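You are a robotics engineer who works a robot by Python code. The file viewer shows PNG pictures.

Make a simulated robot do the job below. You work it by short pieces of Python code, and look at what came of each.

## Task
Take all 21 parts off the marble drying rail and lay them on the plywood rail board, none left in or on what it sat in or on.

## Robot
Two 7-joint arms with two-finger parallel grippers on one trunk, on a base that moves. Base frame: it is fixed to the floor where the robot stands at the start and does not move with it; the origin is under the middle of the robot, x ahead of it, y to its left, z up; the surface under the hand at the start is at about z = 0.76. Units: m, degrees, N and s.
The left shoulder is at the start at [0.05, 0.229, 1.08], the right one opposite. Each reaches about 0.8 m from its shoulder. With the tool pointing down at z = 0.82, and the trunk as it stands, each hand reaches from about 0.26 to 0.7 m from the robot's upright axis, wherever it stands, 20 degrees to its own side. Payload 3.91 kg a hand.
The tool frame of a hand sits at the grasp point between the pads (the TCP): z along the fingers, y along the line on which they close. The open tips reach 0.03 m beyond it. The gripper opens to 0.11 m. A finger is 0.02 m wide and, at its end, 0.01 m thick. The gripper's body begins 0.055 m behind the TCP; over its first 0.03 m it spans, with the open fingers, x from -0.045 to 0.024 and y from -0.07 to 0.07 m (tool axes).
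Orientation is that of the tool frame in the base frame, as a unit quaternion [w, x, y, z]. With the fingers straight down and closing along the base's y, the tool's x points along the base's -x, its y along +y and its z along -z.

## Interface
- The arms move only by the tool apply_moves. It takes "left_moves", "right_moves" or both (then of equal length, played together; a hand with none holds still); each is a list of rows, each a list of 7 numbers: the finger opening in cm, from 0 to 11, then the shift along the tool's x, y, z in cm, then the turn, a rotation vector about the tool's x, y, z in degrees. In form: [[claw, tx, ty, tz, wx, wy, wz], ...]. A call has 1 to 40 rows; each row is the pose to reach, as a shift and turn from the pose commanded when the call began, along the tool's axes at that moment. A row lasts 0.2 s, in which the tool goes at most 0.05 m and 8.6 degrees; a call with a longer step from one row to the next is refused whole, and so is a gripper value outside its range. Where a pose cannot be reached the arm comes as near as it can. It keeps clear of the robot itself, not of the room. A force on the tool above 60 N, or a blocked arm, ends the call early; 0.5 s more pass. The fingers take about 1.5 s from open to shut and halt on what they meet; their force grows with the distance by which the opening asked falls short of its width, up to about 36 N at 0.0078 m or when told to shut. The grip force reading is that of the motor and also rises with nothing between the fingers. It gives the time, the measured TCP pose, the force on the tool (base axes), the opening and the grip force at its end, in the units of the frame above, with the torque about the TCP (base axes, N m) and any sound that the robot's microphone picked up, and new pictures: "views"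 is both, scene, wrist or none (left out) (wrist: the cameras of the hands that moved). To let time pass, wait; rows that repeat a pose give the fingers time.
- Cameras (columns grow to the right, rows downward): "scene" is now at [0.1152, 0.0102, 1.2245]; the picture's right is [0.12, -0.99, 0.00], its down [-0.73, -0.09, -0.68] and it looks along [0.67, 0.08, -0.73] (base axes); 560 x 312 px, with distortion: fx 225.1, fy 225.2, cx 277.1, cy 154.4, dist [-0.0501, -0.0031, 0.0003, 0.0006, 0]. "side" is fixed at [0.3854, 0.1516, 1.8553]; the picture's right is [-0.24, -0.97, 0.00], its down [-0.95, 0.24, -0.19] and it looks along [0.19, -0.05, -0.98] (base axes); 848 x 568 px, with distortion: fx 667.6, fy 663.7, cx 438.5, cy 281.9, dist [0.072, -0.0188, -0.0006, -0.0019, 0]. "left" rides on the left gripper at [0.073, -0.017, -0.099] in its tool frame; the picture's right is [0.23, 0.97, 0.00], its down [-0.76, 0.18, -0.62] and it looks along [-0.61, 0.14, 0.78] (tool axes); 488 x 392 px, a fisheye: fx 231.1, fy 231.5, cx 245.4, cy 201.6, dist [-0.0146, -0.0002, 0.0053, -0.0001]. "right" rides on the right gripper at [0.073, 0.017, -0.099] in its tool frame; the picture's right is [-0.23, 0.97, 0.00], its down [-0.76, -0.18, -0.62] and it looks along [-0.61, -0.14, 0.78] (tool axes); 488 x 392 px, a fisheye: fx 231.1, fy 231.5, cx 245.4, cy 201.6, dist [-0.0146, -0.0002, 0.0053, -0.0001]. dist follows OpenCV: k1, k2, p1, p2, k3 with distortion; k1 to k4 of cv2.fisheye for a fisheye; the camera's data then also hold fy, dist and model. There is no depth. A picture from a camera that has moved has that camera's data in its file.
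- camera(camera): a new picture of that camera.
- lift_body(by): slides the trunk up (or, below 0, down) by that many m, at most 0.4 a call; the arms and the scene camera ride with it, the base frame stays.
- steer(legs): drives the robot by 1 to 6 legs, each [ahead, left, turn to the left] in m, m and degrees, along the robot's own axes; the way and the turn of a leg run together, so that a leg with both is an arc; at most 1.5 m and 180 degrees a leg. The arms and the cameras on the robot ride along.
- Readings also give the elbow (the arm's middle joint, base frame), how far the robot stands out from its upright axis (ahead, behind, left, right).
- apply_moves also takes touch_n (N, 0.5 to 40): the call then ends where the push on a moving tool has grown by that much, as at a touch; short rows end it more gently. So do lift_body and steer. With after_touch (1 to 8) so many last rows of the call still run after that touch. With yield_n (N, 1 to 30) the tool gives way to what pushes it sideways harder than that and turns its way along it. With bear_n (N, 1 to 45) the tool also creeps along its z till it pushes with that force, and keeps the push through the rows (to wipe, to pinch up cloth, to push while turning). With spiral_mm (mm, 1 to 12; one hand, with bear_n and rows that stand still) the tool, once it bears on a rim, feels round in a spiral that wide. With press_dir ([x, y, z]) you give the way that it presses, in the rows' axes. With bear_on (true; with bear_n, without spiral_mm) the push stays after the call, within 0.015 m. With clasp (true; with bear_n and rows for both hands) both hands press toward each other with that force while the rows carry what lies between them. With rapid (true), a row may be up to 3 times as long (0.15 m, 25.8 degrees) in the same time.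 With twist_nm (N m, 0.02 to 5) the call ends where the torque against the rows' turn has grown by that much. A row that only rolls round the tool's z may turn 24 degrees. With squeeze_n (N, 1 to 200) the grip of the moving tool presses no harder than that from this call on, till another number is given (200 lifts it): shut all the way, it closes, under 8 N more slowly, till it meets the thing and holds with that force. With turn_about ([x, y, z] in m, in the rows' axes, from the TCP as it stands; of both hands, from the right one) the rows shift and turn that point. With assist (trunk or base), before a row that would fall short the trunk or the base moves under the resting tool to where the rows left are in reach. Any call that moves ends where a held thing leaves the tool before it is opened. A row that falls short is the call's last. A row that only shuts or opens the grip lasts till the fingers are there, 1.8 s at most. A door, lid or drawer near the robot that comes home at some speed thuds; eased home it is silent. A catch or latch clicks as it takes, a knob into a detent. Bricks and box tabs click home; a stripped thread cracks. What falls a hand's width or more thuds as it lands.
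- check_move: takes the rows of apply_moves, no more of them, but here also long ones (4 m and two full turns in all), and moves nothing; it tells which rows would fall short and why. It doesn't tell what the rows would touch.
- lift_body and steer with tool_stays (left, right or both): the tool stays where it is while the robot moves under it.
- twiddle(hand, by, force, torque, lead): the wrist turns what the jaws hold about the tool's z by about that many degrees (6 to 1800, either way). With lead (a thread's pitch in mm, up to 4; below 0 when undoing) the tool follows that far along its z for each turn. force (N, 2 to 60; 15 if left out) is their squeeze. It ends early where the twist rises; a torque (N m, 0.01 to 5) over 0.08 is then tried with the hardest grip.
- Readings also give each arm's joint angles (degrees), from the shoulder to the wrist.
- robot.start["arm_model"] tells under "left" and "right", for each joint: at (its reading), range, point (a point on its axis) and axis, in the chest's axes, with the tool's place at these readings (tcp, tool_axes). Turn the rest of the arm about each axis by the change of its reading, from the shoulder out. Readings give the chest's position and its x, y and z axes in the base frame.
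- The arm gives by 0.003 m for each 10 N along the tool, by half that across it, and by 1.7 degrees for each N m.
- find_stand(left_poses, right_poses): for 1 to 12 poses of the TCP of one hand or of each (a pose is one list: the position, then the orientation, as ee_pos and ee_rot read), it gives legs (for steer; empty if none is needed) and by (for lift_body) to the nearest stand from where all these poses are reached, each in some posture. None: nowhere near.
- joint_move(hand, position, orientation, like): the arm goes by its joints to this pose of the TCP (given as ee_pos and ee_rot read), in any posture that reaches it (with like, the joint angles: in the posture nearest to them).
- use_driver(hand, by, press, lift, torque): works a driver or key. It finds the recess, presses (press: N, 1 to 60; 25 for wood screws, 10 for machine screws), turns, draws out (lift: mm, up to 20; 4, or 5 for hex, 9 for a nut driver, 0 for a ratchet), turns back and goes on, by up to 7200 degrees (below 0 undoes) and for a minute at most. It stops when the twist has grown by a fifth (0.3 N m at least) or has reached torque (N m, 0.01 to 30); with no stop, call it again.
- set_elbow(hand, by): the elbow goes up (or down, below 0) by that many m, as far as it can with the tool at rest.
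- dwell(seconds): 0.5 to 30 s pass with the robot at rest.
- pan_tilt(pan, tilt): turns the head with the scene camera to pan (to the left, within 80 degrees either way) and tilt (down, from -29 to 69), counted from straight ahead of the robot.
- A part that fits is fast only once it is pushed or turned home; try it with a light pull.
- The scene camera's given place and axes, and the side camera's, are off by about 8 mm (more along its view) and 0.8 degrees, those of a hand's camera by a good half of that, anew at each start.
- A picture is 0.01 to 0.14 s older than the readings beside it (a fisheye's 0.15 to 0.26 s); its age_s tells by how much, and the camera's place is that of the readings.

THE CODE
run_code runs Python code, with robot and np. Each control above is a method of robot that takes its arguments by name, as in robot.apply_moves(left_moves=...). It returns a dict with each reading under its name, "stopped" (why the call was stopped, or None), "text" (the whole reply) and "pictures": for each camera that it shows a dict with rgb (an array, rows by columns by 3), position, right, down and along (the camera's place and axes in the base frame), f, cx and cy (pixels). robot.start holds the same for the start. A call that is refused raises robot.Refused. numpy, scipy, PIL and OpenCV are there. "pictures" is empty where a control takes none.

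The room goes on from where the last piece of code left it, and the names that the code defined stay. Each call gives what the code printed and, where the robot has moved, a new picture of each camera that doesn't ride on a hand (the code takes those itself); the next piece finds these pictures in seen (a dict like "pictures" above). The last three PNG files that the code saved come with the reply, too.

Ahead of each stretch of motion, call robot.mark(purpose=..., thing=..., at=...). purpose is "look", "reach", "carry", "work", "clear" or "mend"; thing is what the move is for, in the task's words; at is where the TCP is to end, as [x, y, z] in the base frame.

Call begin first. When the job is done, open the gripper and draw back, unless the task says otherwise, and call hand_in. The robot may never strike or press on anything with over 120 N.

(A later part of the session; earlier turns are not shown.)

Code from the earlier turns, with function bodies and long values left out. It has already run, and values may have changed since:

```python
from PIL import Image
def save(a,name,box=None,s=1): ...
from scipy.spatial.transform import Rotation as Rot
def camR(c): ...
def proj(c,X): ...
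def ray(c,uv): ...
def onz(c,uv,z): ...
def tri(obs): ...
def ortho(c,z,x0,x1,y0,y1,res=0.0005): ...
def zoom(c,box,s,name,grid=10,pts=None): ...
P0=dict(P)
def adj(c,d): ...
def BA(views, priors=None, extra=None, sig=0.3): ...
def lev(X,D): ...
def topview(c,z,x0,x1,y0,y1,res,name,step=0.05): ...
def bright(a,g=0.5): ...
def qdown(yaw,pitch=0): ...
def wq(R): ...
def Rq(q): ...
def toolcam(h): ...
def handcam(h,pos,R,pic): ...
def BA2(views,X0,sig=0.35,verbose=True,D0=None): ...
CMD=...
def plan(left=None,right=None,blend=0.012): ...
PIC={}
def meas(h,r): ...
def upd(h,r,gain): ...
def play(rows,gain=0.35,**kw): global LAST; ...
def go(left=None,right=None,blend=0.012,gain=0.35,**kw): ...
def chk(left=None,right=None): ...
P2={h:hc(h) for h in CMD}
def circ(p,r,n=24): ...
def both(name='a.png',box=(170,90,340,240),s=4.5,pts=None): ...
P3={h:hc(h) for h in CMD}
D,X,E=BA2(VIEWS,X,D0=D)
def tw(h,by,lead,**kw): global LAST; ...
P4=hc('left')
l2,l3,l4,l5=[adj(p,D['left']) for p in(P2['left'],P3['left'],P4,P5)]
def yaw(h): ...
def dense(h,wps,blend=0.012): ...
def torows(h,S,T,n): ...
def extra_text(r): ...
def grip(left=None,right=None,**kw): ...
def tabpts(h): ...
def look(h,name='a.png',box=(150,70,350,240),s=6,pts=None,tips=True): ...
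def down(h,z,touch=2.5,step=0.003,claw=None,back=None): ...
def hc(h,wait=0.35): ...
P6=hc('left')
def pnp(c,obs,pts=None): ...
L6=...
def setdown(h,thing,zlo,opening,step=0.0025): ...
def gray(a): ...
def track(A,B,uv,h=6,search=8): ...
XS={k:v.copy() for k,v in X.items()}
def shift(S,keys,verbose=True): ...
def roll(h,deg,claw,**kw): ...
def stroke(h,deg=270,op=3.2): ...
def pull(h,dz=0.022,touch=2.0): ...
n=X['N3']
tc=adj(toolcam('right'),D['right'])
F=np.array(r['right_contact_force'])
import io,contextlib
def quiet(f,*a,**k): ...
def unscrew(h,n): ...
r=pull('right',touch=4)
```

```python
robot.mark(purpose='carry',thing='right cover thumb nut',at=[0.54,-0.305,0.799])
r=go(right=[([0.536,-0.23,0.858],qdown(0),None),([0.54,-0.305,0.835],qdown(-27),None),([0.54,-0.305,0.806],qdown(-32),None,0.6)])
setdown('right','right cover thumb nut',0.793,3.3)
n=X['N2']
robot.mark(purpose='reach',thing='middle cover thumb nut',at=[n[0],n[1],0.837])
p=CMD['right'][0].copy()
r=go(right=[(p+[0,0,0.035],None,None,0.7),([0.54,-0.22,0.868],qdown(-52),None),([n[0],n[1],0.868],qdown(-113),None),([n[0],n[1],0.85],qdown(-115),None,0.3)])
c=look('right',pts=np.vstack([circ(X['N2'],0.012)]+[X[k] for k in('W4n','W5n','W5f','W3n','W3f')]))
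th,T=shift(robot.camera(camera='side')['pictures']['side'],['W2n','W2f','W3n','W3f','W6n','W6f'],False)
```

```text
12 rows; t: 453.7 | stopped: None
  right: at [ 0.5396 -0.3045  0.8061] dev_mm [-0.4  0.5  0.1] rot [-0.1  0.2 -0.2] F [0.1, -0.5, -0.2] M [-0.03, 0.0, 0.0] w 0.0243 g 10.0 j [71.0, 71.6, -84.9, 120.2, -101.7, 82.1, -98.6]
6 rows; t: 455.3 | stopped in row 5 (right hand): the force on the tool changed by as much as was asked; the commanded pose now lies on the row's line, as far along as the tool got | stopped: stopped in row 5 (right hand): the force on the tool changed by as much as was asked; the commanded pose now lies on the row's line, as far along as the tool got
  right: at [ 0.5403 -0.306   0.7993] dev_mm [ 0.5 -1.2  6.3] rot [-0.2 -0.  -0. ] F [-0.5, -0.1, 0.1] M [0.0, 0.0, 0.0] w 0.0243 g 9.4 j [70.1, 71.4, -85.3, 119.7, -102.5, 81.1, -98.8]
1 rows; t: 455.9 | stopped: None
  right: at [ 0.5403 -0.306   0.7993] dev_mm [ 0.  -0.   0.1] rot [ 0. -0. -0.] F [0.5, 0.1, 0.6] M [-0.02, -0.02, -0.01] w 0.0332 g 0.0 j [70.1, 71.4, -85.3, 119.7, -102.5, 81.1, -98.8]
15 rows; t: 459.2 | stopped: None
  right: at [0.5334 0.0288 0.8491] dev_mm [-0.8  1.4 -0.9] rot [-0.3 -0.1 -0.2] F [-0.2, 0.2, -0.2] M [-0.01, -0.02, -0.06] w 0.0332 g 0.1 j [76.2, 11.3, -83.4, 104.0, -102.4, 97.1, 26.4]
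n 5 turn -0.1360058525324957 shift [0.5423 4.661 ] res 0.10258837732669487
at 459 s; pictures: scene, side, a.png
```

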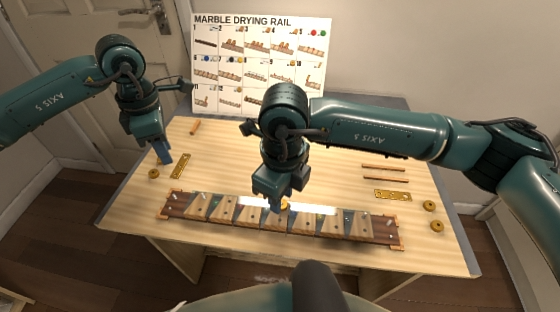

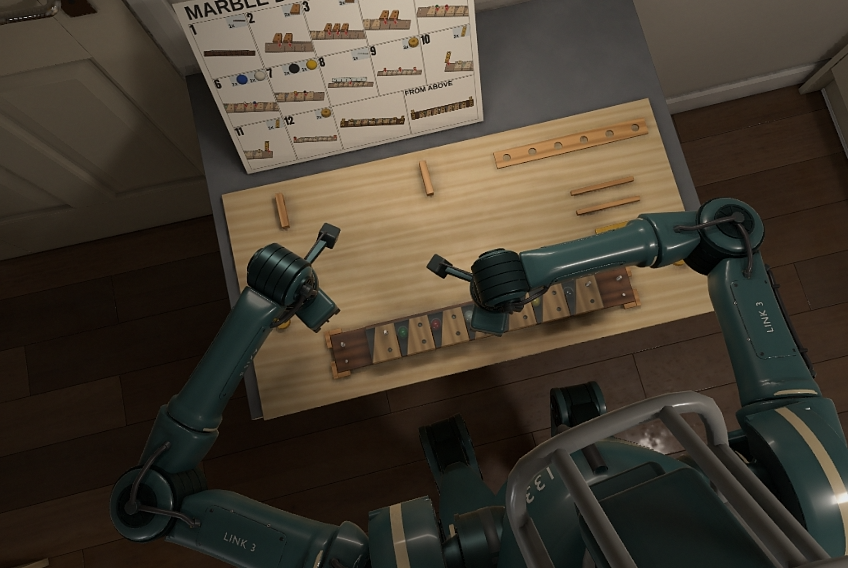

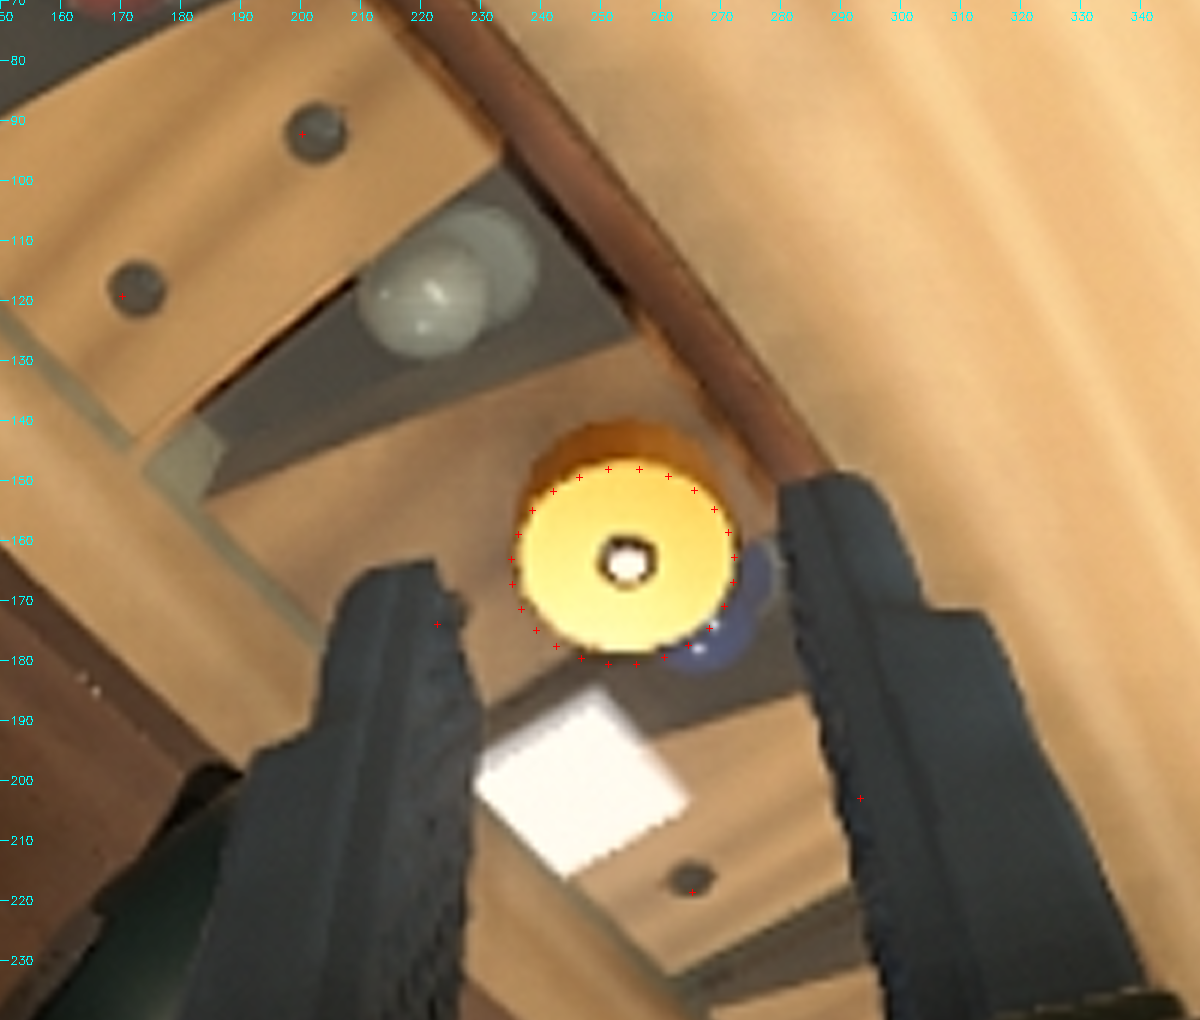

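```python
P8=c
r=go(right=[([n[0],n[1],0.836],qdown(-115),None,0.4)])
robot.mark(purpose='work',thing='middle cover thumb nut',at=[n[0],n[1],0.836])
r=grip(right=0,squeeze_n=18)
P9=adj(hc('right'),D['right'])
tc=adj(toolcam('right'),D['right']);tc['rgb']=PIC['right']['rgb']
zoom(tc,(200,130,310,220),8,'a.png',pts=proj(tc,np.vstack([circ([0,0,CMD['right'][0][2]-n[2]],0.012),[0,0,CMD['right'][0][2]-n[2]]])))
assert np.linalg.norm(r['right_contact_force'][:2])<5
r=roll('right',-170,0,twist_nm=0.6);assert not r['stopped'] and np.linalg.norm(r['right_contact_force'][:2])<7
unscrew('right',5)
```

```text
2 rows; t: 460.0 | stopped: None
  right: at [0.5346 0.028  0.8357] dev_mm [ 0.3  0.6 -0.3] rot [-0.2 -0.  -0.1] F [-1.2, -0.7, -1.3] M [0.01, -0.01, 0.02] w 0.0332 g 0.0 j [75.0, 11.4, -84.6, 103.4, -103.8, 95.9, 25.9]
1 rows; t: 461.4 | stopped: None
  right: at [0.5341 0.0283 0.8354] dev_mm [-0.2  0.7 -0.5] rot [ 0.1 -0.  -0.2] F [-1.1, 0.3, -0.2] M [-0.04, -0.05, -0.01] w 0.0239 g 15.4 j [74.9, 11.7, -84.4, 103.6, -103.9, 95.6, 25.8]
8 rows; t: 463.5 | stopped: None
  right: at [0.5345 0.0281 0.8368] dev_mm [0.2 0.3 1.1] rot [-0.   0.3  0.5] F [-2.8, -3.2, 1.0] M [-0.15, -0.04, -0.03] w 0.0235 g 16.9 j [83.8, 11.9, -93.2, 103.5, -96.7, 87.2, -143.3]
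0 472.2 [ 0.3  1.7 -0.7] [0.02, -0.02, -0.07] 0.0242 [0.5342 0.0278 0.8359] -142.9 None
1 479.5 [0.5 0.2 3.3] [0.02, -0.04, -0.04] 0.0235 [0.5341 0.0281 0.8361] -142.8 None
2 486.7 [ 0.3 -0.6  4. ] [-0.03, -0.01, 0.0] 0.0244 [0.5347 0.0284 0.8361] -142.8 None
3 494.3 [-0.3  0.8  3. ] [0.02, 0.0, 0.01] 0.0233 [0.5344 0.0284 0.8363] -142.9 None
4 501.6 [0.2 0.6 0.5] [-0.01, 0.01, 0.02] 0.0245 [0.5342 0.0285 0.836 ] -142.7 None
at 502 s; pictures: scene, side, a.png
```

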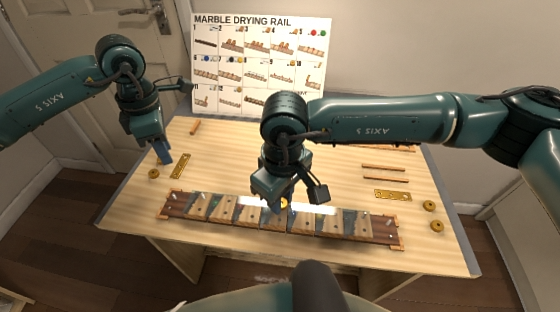

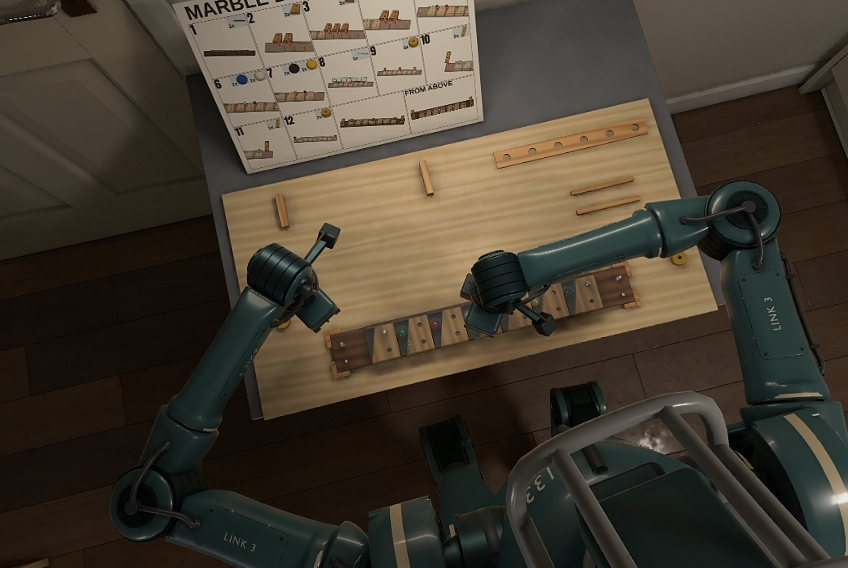

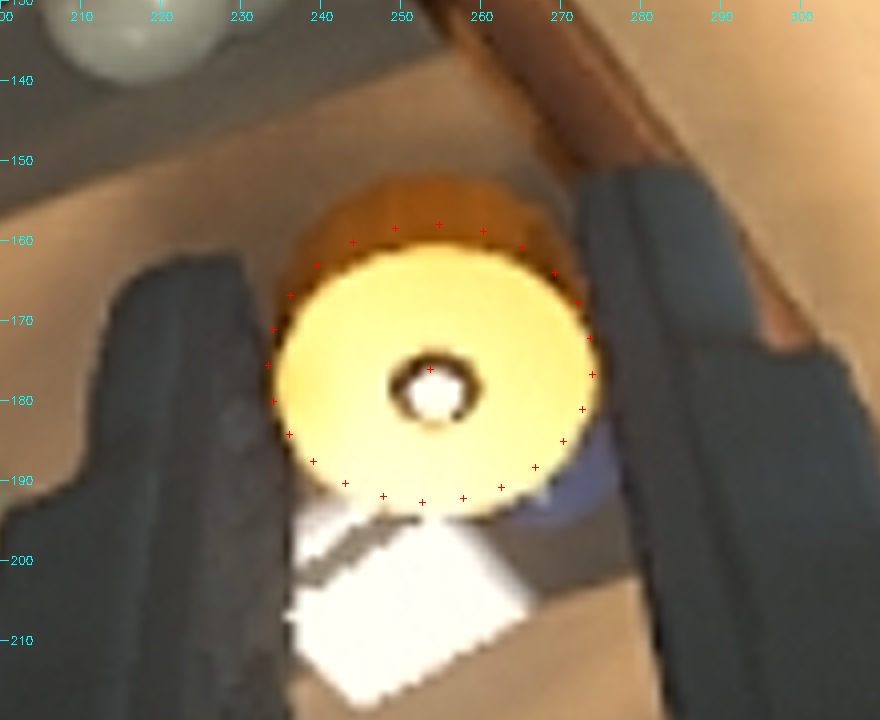

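```python
r=pull('right',touch=4)
P10=adj(hc('right'),D['right'])
zoom(P10,(120,40,400,250),5.5,'a.png')
ims=[zoom(bright(adj(P2['left'],D['left'])['rgb'],0.7),(165,115,215,165),10,None),zoom(bright(P4['rgb'],0.7),(295,140,345,190),10,None),zoom(bright(P3['left']['rgb'],0.7),(145,145,195,195),10,None)]
ims2=[zoom(bright(P6['rgb'],0.7),(205,150,255,200),10,None),zoom(bright(P2['left']['rgb'],0.7),(180,55,230,105),10,None),zoom(bright(P6['rgb'],0.7),(315,55,365,105),10,None)]
Image.fromarray(np.vstack([np.hstack(ims),np.hstack(ims2)])).save('b.png')
```

```text
9 rows; t: 503.7 | stopped: None
  right: at [0.534  0.0288 0.8573] dev_mm [-0.2  0.3 -0.7] rot [-0.2 -0.  -0.2] F [-0.5, -0.3, -0.8] M [0.01, -0.02, 0.0] w 0.0245 g 10.0 j [87.7, 11.7, -93.3, 104.1, -93.1, 87.0, -142.2]
at 504 s; pictures: scene, side, a.png, b.png
```

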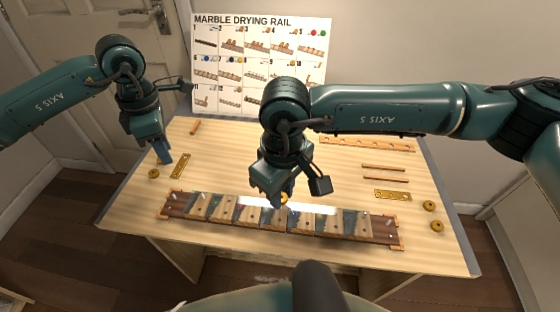

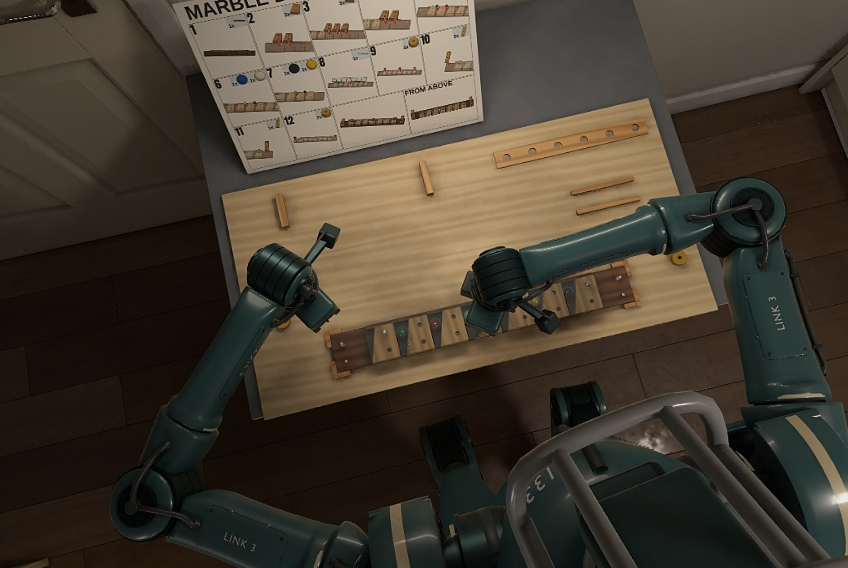

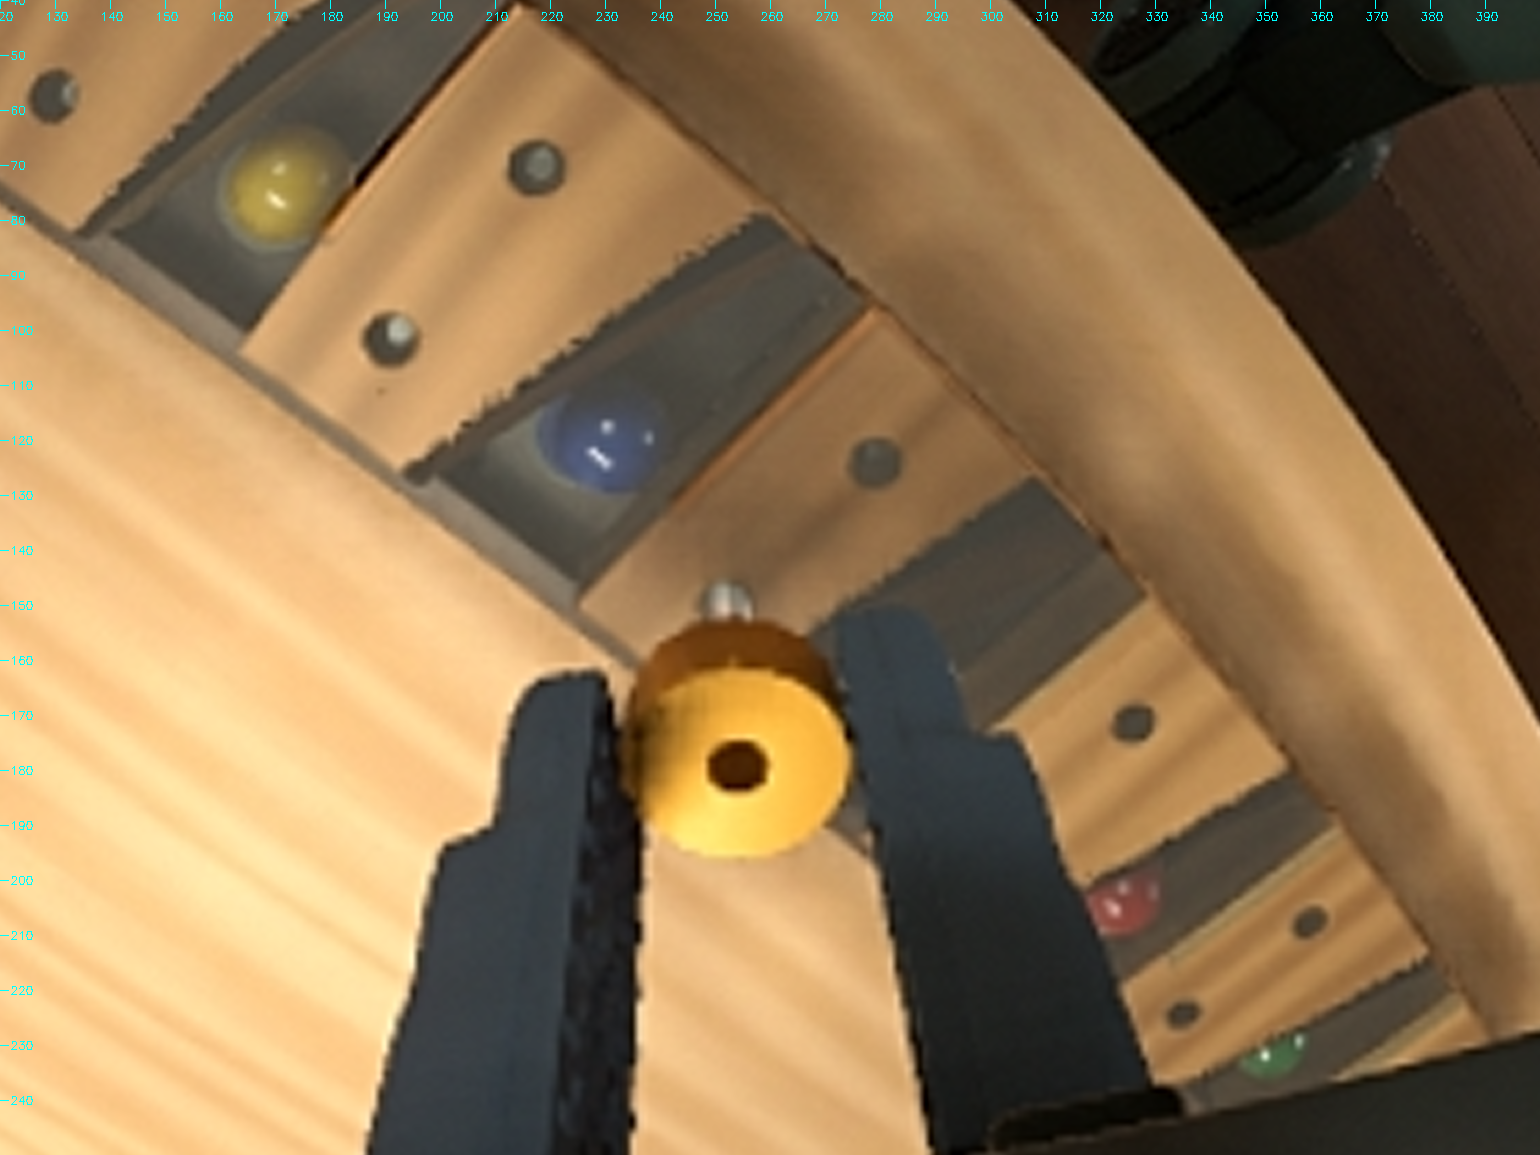

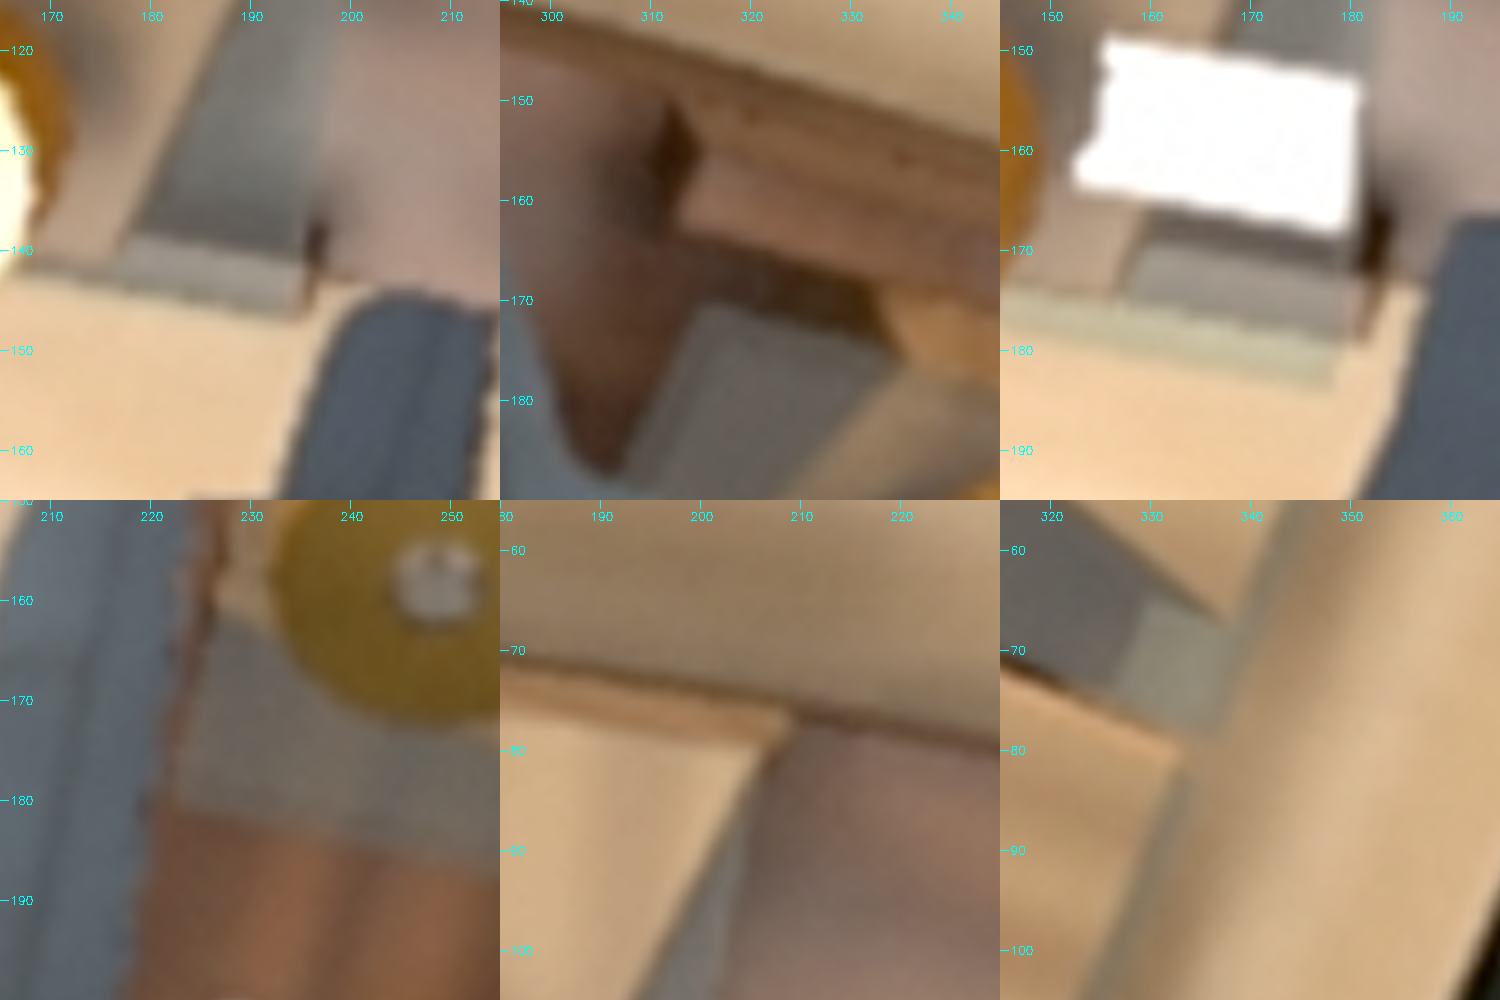

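```python
ex=np.array([np.cos(np.radians(-0.65)),np.sin(np.radians(-0.65)),0]);ey=np.array([-ex[1],ex[0],0])
def loc0(p): d=np.array(p)-XS['N2'];return np.round(np.array([d@ex,d@ey,p[2]])*1000,1)
for nme,o in {'cover far-left top':[(l3,(178.3,183.8)),(L6,(222.5,180.5)),(l2,(194.5,147))],'lip top outer':[(l4,(315,154.5)),(l3,(181.3,179.3)),(l2,(195.3,147))],
  'green':[(L6,(265.2,116.3)),(l2,(134.5,112.5))],'red':[(L6,(288.8,47.2)),(l2,(82.5,107.3))],
  'W1 near-left top':[(l2,(206.3,79.7)),(adj(P0['side'],D['side']),(375.4,362.3))],
  'W2 far-left top':[(L6,(245.8,93.7)),(l2,(117.3,132.3))],'W2 far-right top':[(L6,(257.3,53.2)),(l2,(89.3,129.7))],'W2 near-right':[(L6,(333.3,80.3)),(l2,(88.8,69.5))],'W2 near-left':[(L6,(311,134)),(l2,(136.3,71))]}.items():
    p,e=tri(o);print(nme,loc0(p),e)
for z in(0.7985,0.7995,0.801):
    print(z,'P4 top',loc0(onz(l4,(313.5,175.5),z)[0]),'P4 bot',loc0(onz(l4,(315.5,170.3),z)[0]),'P3',loc0(onz(l3,(178.3,183.8),z)[0]),'near edge',[loc0(p) for p in onz(L6,[(345.5,55),(326,105)],z)])
print('lip inner',[loc0(onz(l4,(312.5,162),z)[0]) for z in(0.784,0.786,0.788)])
print('spots',loc0(onz(L6,(257.3,110),0.778)[0]),loc0(onz(L6,(279,44),0.778)[0]))
for k in XS:
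    if k[0] in 'WN': print(k,loc0(XS[k]))
```

```text
cover far-left top [ 13.6 199.4 800.9] [array([ 0.8, -1.4]), array([0.2, 0.2]), array([-0.8,  1.1])]
lip top outer [ 19.8 198.8 787.7] [array([0.6, 0.3]), array([ 0.8, -0.8]), array([-0.1,  0.6])]
green [ -5.  141.6 789.5] [array([-0.3,  0.1]), array([-0.1, -0.2])]
red [ -5.4  86.  790.3] [array([ 0.2, -0.1]), array([0.1, 0.1])]
W1 near-left top [-41.3 199.  792.8] [array([-0., -0.]), array([-0., -0.])]
W2 far-left top [ 13.6 127.2 794.7] [array([ 0.2, -0.1]), array([0.1, 0.1])]
W2 far-right top [ 14.   96.8 795.9] [array([ 0.4, -0.1]), array([0.2, 0.2])]
W2 near-right [-42.   97.3 795.3] [array([-0.1,  0. ]), array([-0. , -0.1])]
W2 near-left [-42.  143.  794.7] [array([-0.4,  0.1]), array([-0.2, -0.3])]
0.7985 P4 top [ 10.2 199.3 798.5] P4 bot [ 14.1 199.6 798.5] P3 [ 16.6 198.5 798.5] near edge [array([-42.3,  76.1, 798.5]), array([-42.7, 116.4, 798.5])]
0.7995 P4 top [ 10.8 199.8 799.5] P4 bot [ 14.6 200.1 799.5] P3 [ 15.9 198.7 799.5] near edge [array([-41.9,  76.2, 799.5]), array([-42.3, 116.3, 799.5])]
0.801 P4 top [ 11.5 200.5 801. ] P4 bot [ 15.4 200.8 801. ] P3 [ 14.8 199.  801. ] near edge [array([-41.3,  76.4, 801. ]), array([-41.7, 116.1, 801. ])]
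lip inner [array([ 12.5, 197.1, 784. ]), array([ 13.4, 198.1, 786. ]), array([ 14.3, 199. , 788. ])]
spots [  0.5 141.5 778. ] [  0.3  85.7 778. ]
N0 [  0.7 239.8 793.4]
N1 [  0.4 167.8 812.7]
N2 [  0.    0.  812.8]
N3 [  -0.  -167.9  812.8]
N4 [   0.1 -224.2  793.4]
W1n [-27.6 168.  795.9]
W2f [  0.2 111.9 795.9]
W2n [-27.7 112.  795.9]
W3f [  0.3  56.  795.9]
W3n [-27.7  55.8 795.9]
W4n [-27.7   0.1 795.9]
W5f [  0.1 -56.  795.9]
W5n [-28.  -55.9 795.8]
W6f [  -0.1 -112.2  795.9]
W6n [ -28.  -112.2  795.8]
W7n [ -28.1 -168.1  795.9]
at 504 s; pictures: none, as the robot has not moved
```

```python
RY=-0.84
def rail(u,v,z):
    a=np.radians(RY);return np.array([X['N2'][0]+u*np.cos(a)-v*np.sin(a),X['N2'][1]+u*np.sin(a)+v*np.cos(a),z])
def loc(p):
    a=np.radians(RY);d=np.array(p)-X['N2'];return np.round(np.array([d[0]*np.cos(a)+d[1]*np.sin(a),-d[0]*np.sin(a)+d[1]*np.cos(a),p[2]])*1000,1)
print([loc(X[k]) for k in('N0','N1','N3','N4')])
g=rail(-0.014,0.028,0.8262)
robot.mark(purpose='carry',thing='middle cover thumb nut',at=[0.49,-0.305,0.799])
r=go(left=[([0.535,0.10,0.876],qdown(95),6.8),([g[0],g[1],0.868],qdown(90+RY),None),([g[0],g[1],0.85],None,None,0.3)],
     right=[([0.515,-0.14,0.864],qdown(25),None),([0.49,-0.305,0.845],qdown(3),None),([0.49,-0.305,0.806],qdown(0),None,0.6)])
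setdown('right','middle cover thumb nut',0.793,3.3)
def coverpts(z=0.801): return np.array([rail(u,v,z) for u in(-0.042,0.014) for v in np.arange(-0.06,0.121,0.01)])
c=look('left',box=(130,0,400,240),s=5.5,pts=np.vstack([coverpts()]+[X[k] for k in('N2','W4n','W5n','W5f','W3n','W3f')]));P11=c
```

```text
[array([  0.8, 239.8, 793.4]), array([  0.4, 167.8, 812.7]), array([  -0.1, -167.9,  812.8]), array([   0. , -224.2,  793.4])]
12 rows; t: 506.5 | stopped: None
  left: at [0.5218 0.0555 0.8493] dev_mm [ 1.2 -0.1 -0.7] rot [ 0.3 -0.3  0.3] F [-0.5, 0.4, 0.3] M [0.01, 0.02, -0.02] w 0.0683 g 0.1 j [73.7, 26.9, -80.9, 117.7, -102.4, 98.3, -1.8]
  right: at [ 0.4906 -0.3062  0.8055] dev_mm [ 0.6 -1.2 -0.5] rot [0.1 0.2 0.3] F [0.2, 0.4, -0.5] M [0.0, -0.01, 0.0] w 0.0245 g 10.3 j [79.3, 78.6, -97.0, 130.1, -102.7, 78.1, -127.3]
6 rows; t: 508.0 | stopped in row 5 (right hand): the force on the tool changed by as much as was asked; the commanded pose now lies on the row's line, as far along as the tool got | stopped: stopped in row 5 (right hand): the force on the tool changed by as much as was asked; the commanded pose now lies on the row's line, as far along as the tool got
  right: at [ 0.4909 -0.3053  0.7989] dev_mm [0.6 0.2 5.9] rot [0.1 0.1 0.2] F [0.5, 0.4, 0.9] M [-0.05, 0.0, 0.0] w 0.0245 g 9.7 j [78.4, 78.2, -97.3, 129.7, -103.7, 77.3, -127.1]
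1 rows; t: 508.5 | stopped: None
  right: at [ 0.4909 -0.3053  0.7988] dev_mm [ 0. -0. -0.] rot [-0. -0. -0.] F [-0.3, 0.5, -0.7] M [0.0, 0.01, -0.02] w 0.0334 g 0.1 j [78.4, 78.2, -97.3, 129.7, -103.7, 77.2, -127.1]
at 509 s; pictures: scene, side, a.png
```

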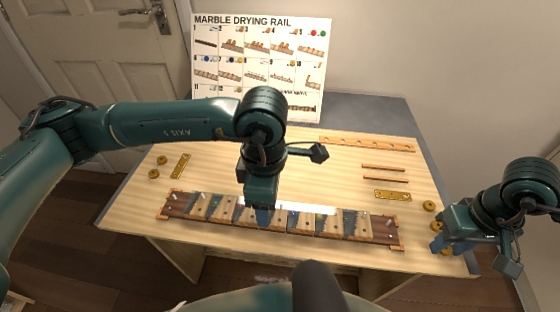

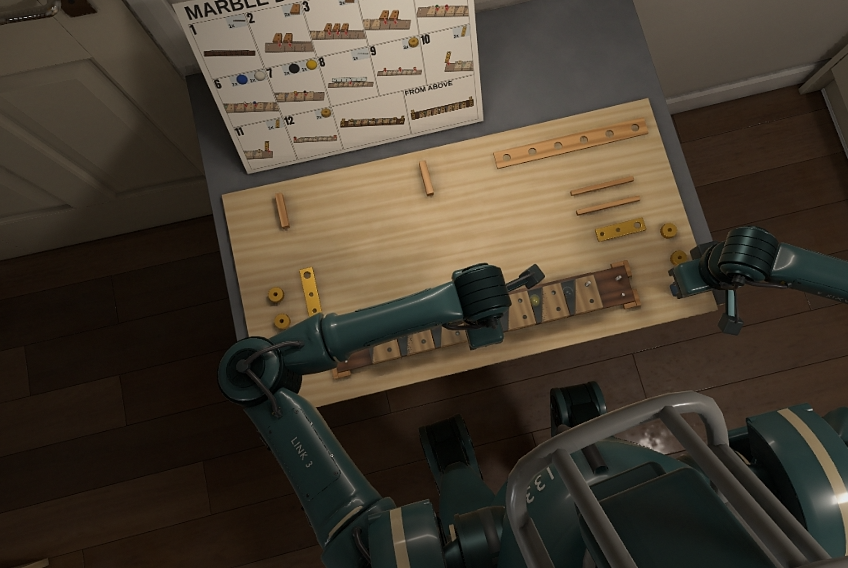

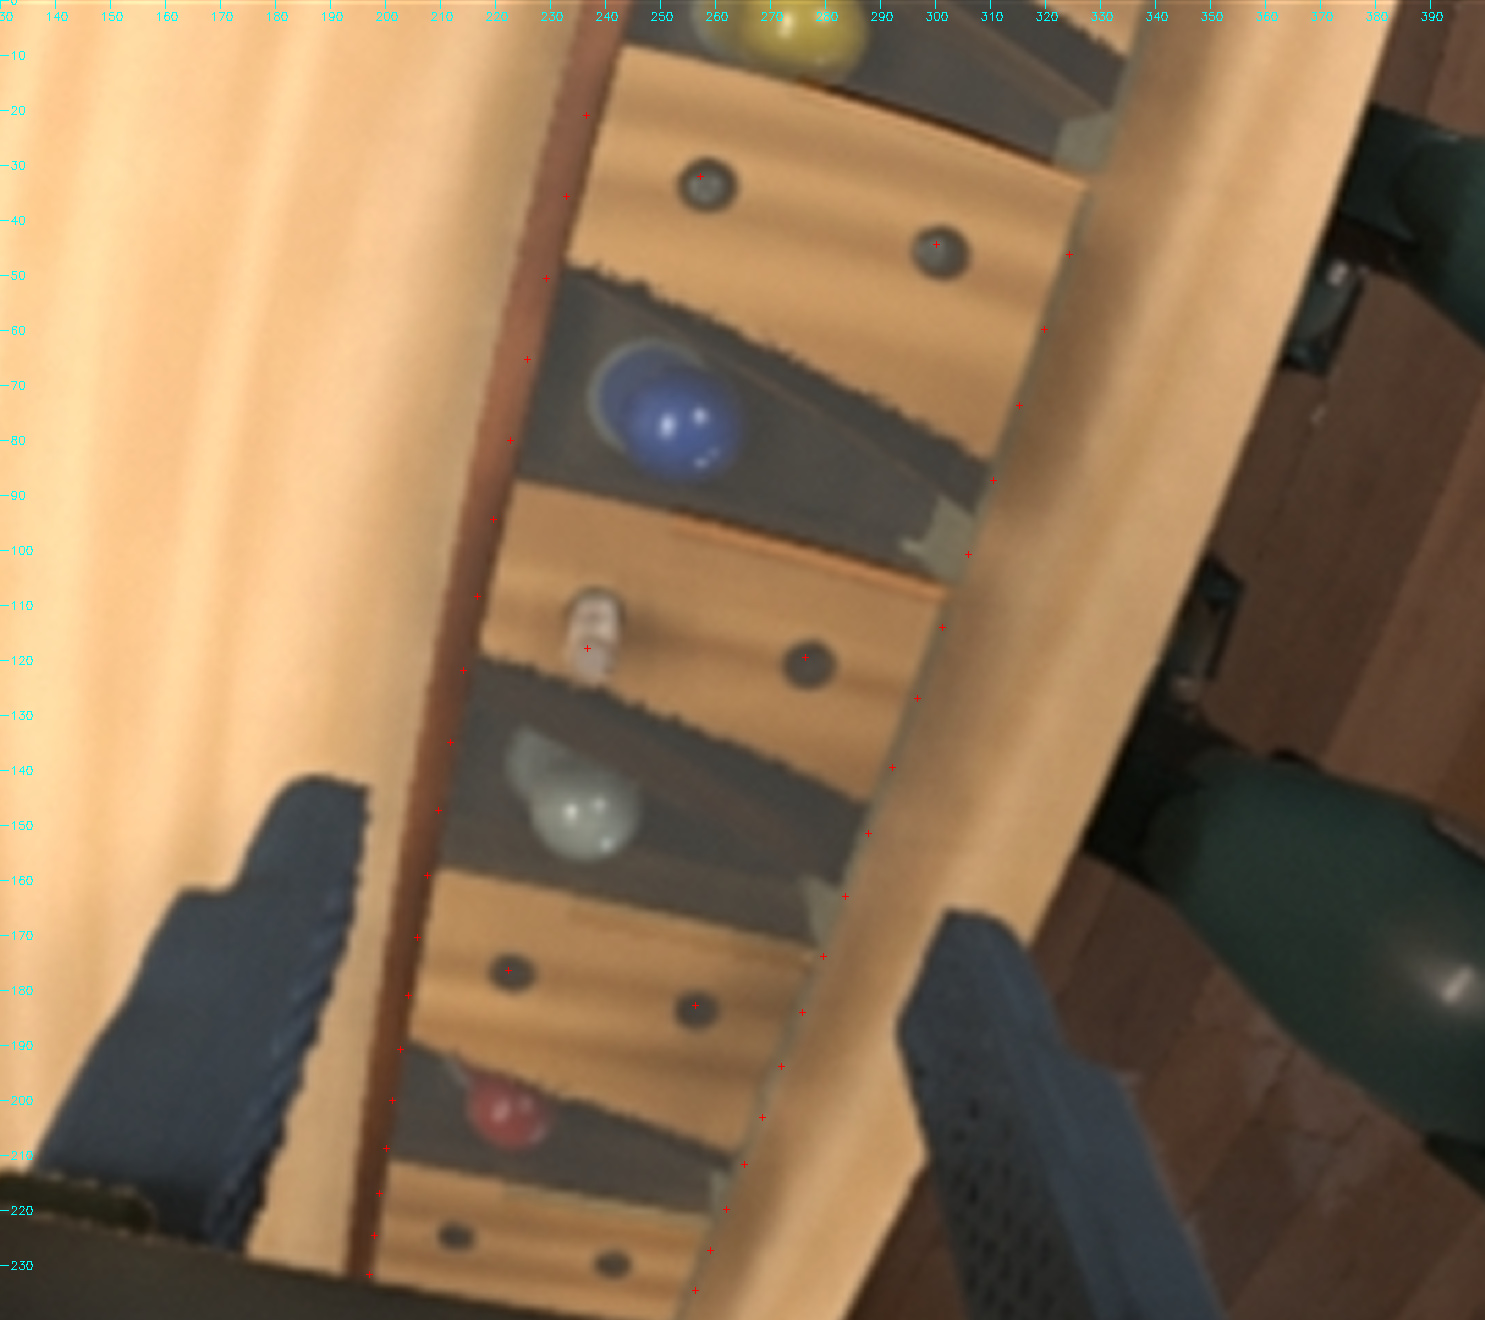

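```python
c2=pnp(P11,{'W5f':(258.7,33.7),'W5n':(301,46),'W4n':(277.2,120.8),'W3f':(223.2,176.8),'W3n':(256.7,183.7),'W2f':(212.8,224.8),'W2n':(241.4,229.8)})
def tcp_from(c,h):
    t=adj(toolcam(h),D[h]);R=Rot.from_matrix(camR(c).T@camR(t));return c['position']-R.apply(t['position']),R
p,R=tcp_from(c2,'left');print(p,CMD['left'][0],(R*CMD['left'][1].inv()).as_rotvec(degrees=True))
print('far edge',[loc(q) for q in onz(c2,[(243.3,8),(232.8,47.5),(223.8,87.5),(209.5,158)],0.8005)])
print('near edge',[loc(q) for q in onz(c2,[(335.5,15),(309.5,90),(282,169),(263,218)],0.8005)])
print('white',loc(tri([(c2,(236.3,147.3)),(P8,(220.5,119.7))])[0]))
```

```text
pnp shift mm [ 0.8 -0.9  0.6] rot [-0.01 -0.09  0.26] res 0.26
[0.5217 0.0546 0.8504] [0.5211 0.0556 0.8497] [ 0.0119 -0.0906  0.262 ]
far edge [array([ 13.3, -70.3, 800.5]), array([ 13.4, -43.1, 800.5]), array([ 13.2, -15.7, 800.5]), array([ 13.5,  38.6, 800.5])]
near edge [array([-41.9, -84.8, 800.5]), array([-41.3, -28.9, 800.5]), array([-42.1,  35. , 800.5]), array([-42.1,  87.7, 800.5])]
white [ -4.7  31.8 787.2]
at 509 s; pictures: none, as the robot has not moved
```

```python
CMD['left'][0]=np.array([0.5217,0.055,0.8500]);CMD['left'][1]=Rot.from_rotvec([0.08,-0.12,0.18],degrees=True)*CMD['left'][1]
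g=rail(-0.0141,0.028,0.8262)
robot.mark(purpose='reach',thing='clear cover',at=[float(v) for v in g])
p=CMD['right'][0].copy()
r=go(left=[(g,qdown(90+RY),None,0.25)],right=[(p+[0,0,0.045],None,None,0.6),(p+[0.01,0.02,0.07],None,None)])
r=grip(left=0,squeeze_n=28)
c=look('left',box=(130,0,400,240),s=5.5,pts=np.vstack([coverpts()]+[X[k] for k in('N2','W4n','W5n','W5f','W3n','W3f')]));P12=c
```

```text
5 rows; t: 509.8 | stopped: None
  left: at [0.5208 0.056  0.8252] dev_mm [ 0.2  0.5 -1. ] rot [ 0.2 -0.3  0.3] F [-0.5, 0.5, 0.0] M [0.0, 0.02, -0.01] w 0.0683 g 0.0 j [71.4, 27.3, -83.2, 117.3, -105.8, 96.1, -2.4]
  right: at [ 0.5001 -0.2842  0.8691] dev_mm [-0.7  1.   0.3] rot [-0.   0.1  0.1] F [0.0, -0.4, -0.4] M [0.0, 0.0, -0.03] w 0.0334 g 0.1 j [85.5, 75.5, -89.6, 131.5, -93.2, 87.8, -124.1]
1 rows; t: 510.9 | stopped: None
  left: at [0.5208 0.0561 0.8255] dev_mm [ 0.2  0.4 -0.4] rot [ 0.1  0.3 -0.2] F [0.9, -0.6, 1.4] M [0.0, -0.05, -0.01] w 0.055 g 24.8 j [71.5, 27.3, -83.1, 117.0, -105.3, 96.0, -3.0]
at 511 s; pictures: scene, side, a.png
```

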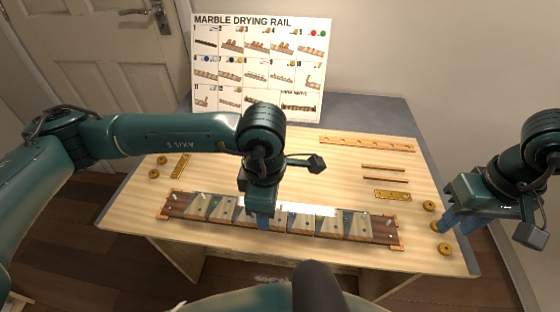

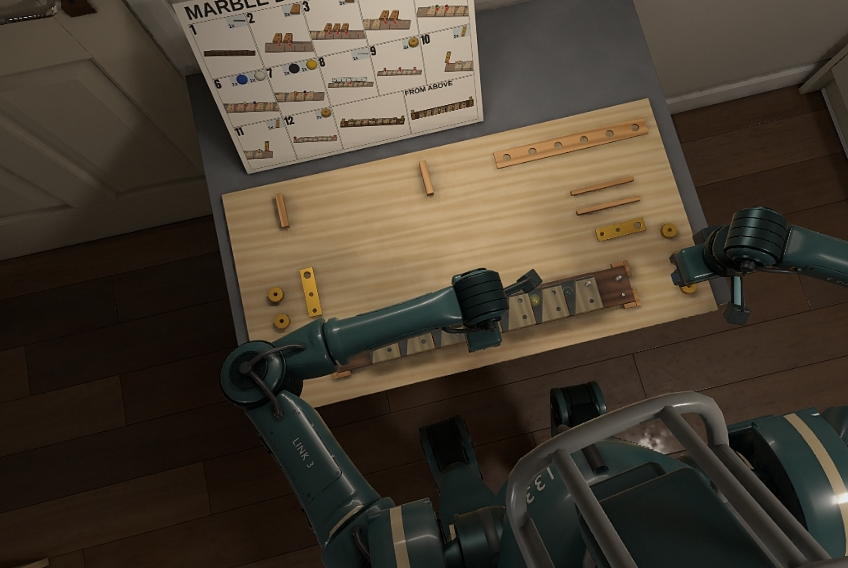

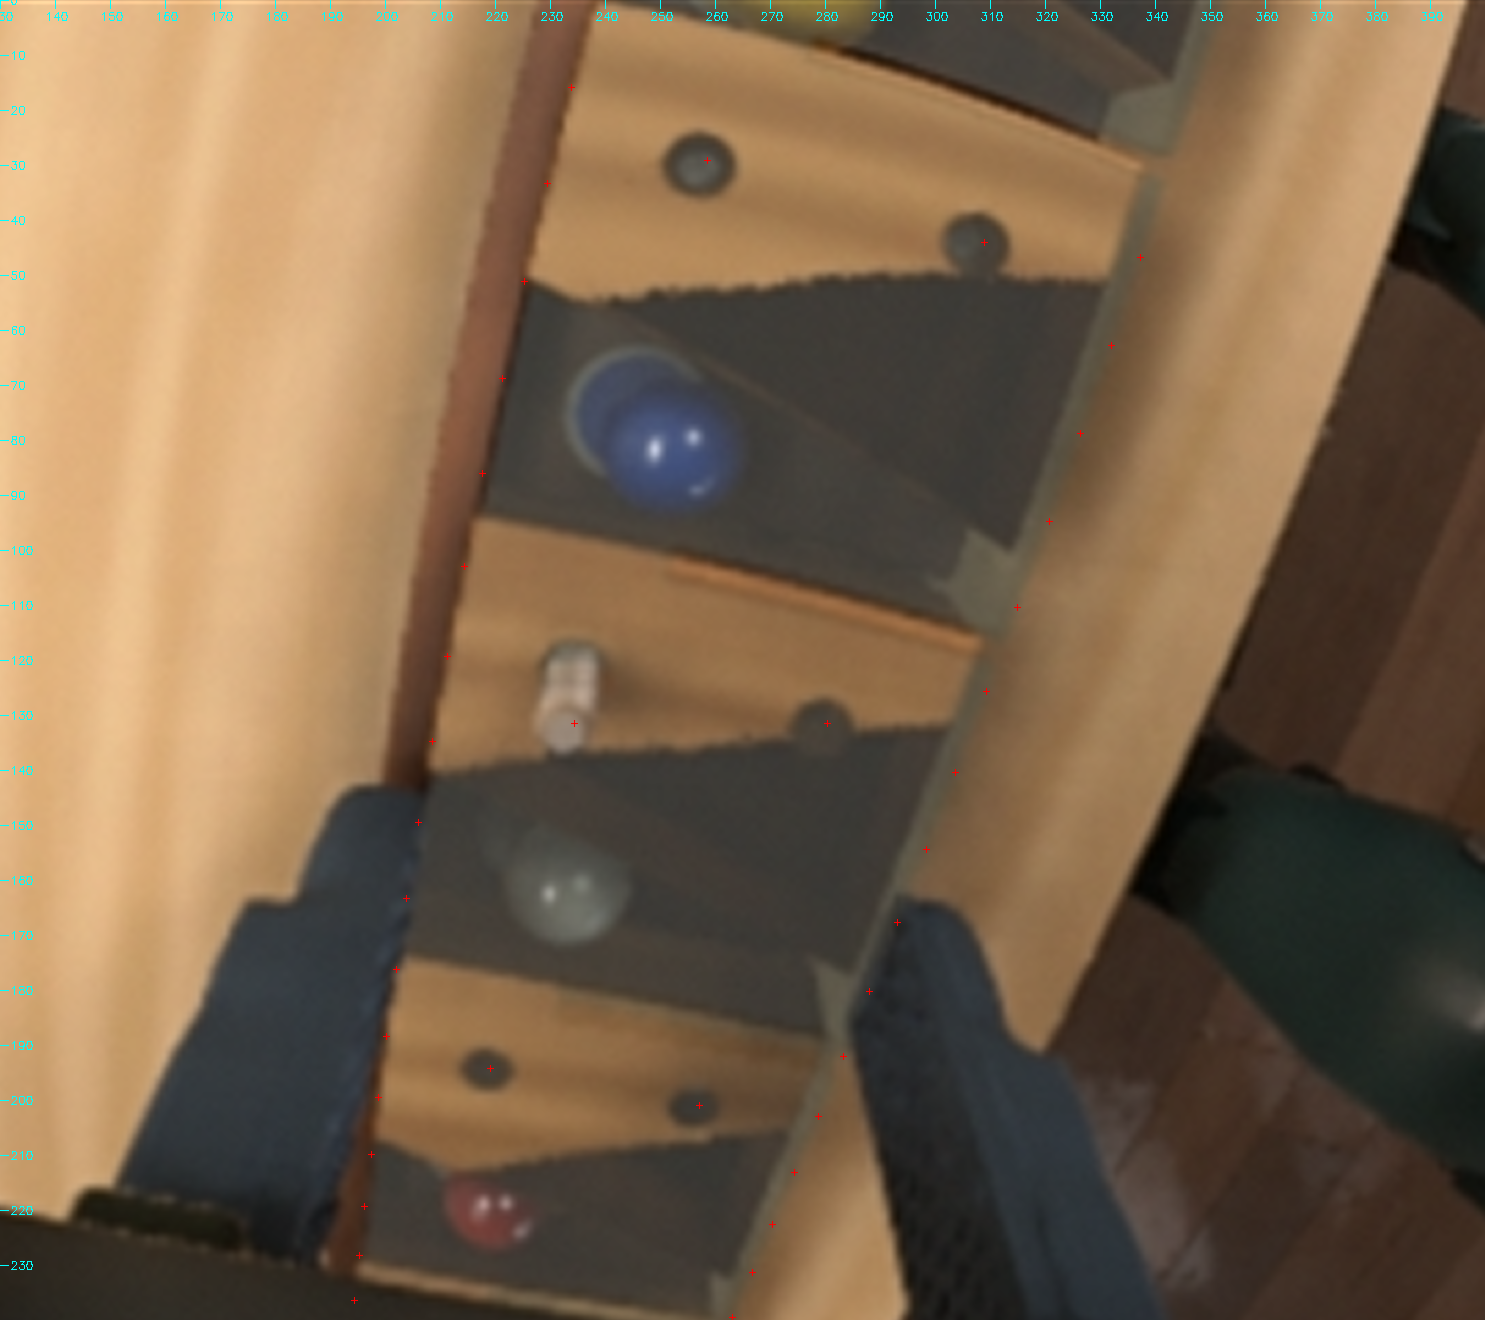

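```python
robot.mark(purpose='carry',thing='clear cover',at=[0.705,0.075,0.798])
p=CMD['left'][0].copy()
r=go(left=[(p+[0,0,0.03],None,None,0.1)],touch_n=7)
c=look('left',box=(130,0,400,240),s=5.5,pts=np.vstack([X[k] for k in('N2','W4n','W5n','W5f','W3n','W3f')]))
zoom(robot.camera(camera='scene')['pictures']['scene'],(140,160,420,260),5.5,'b.png')
```

```text
8 rows; t: 512.9 | stopped: None
  left: at [0.5208 0.0563 0.8562] dev_mm [0.1 0.4 0.5] rot [ 0.1  0.2 -0.1] F [1.4, -0.8, -1.4] M [0.0, -0.02, -0.01] w 0.055 g 24.2 j [74.3, 26.9, -80.2, 117.9, -101.0, 98.8, -2.0]
at 513 s; pictures: scene, side, a.png, b.png
```

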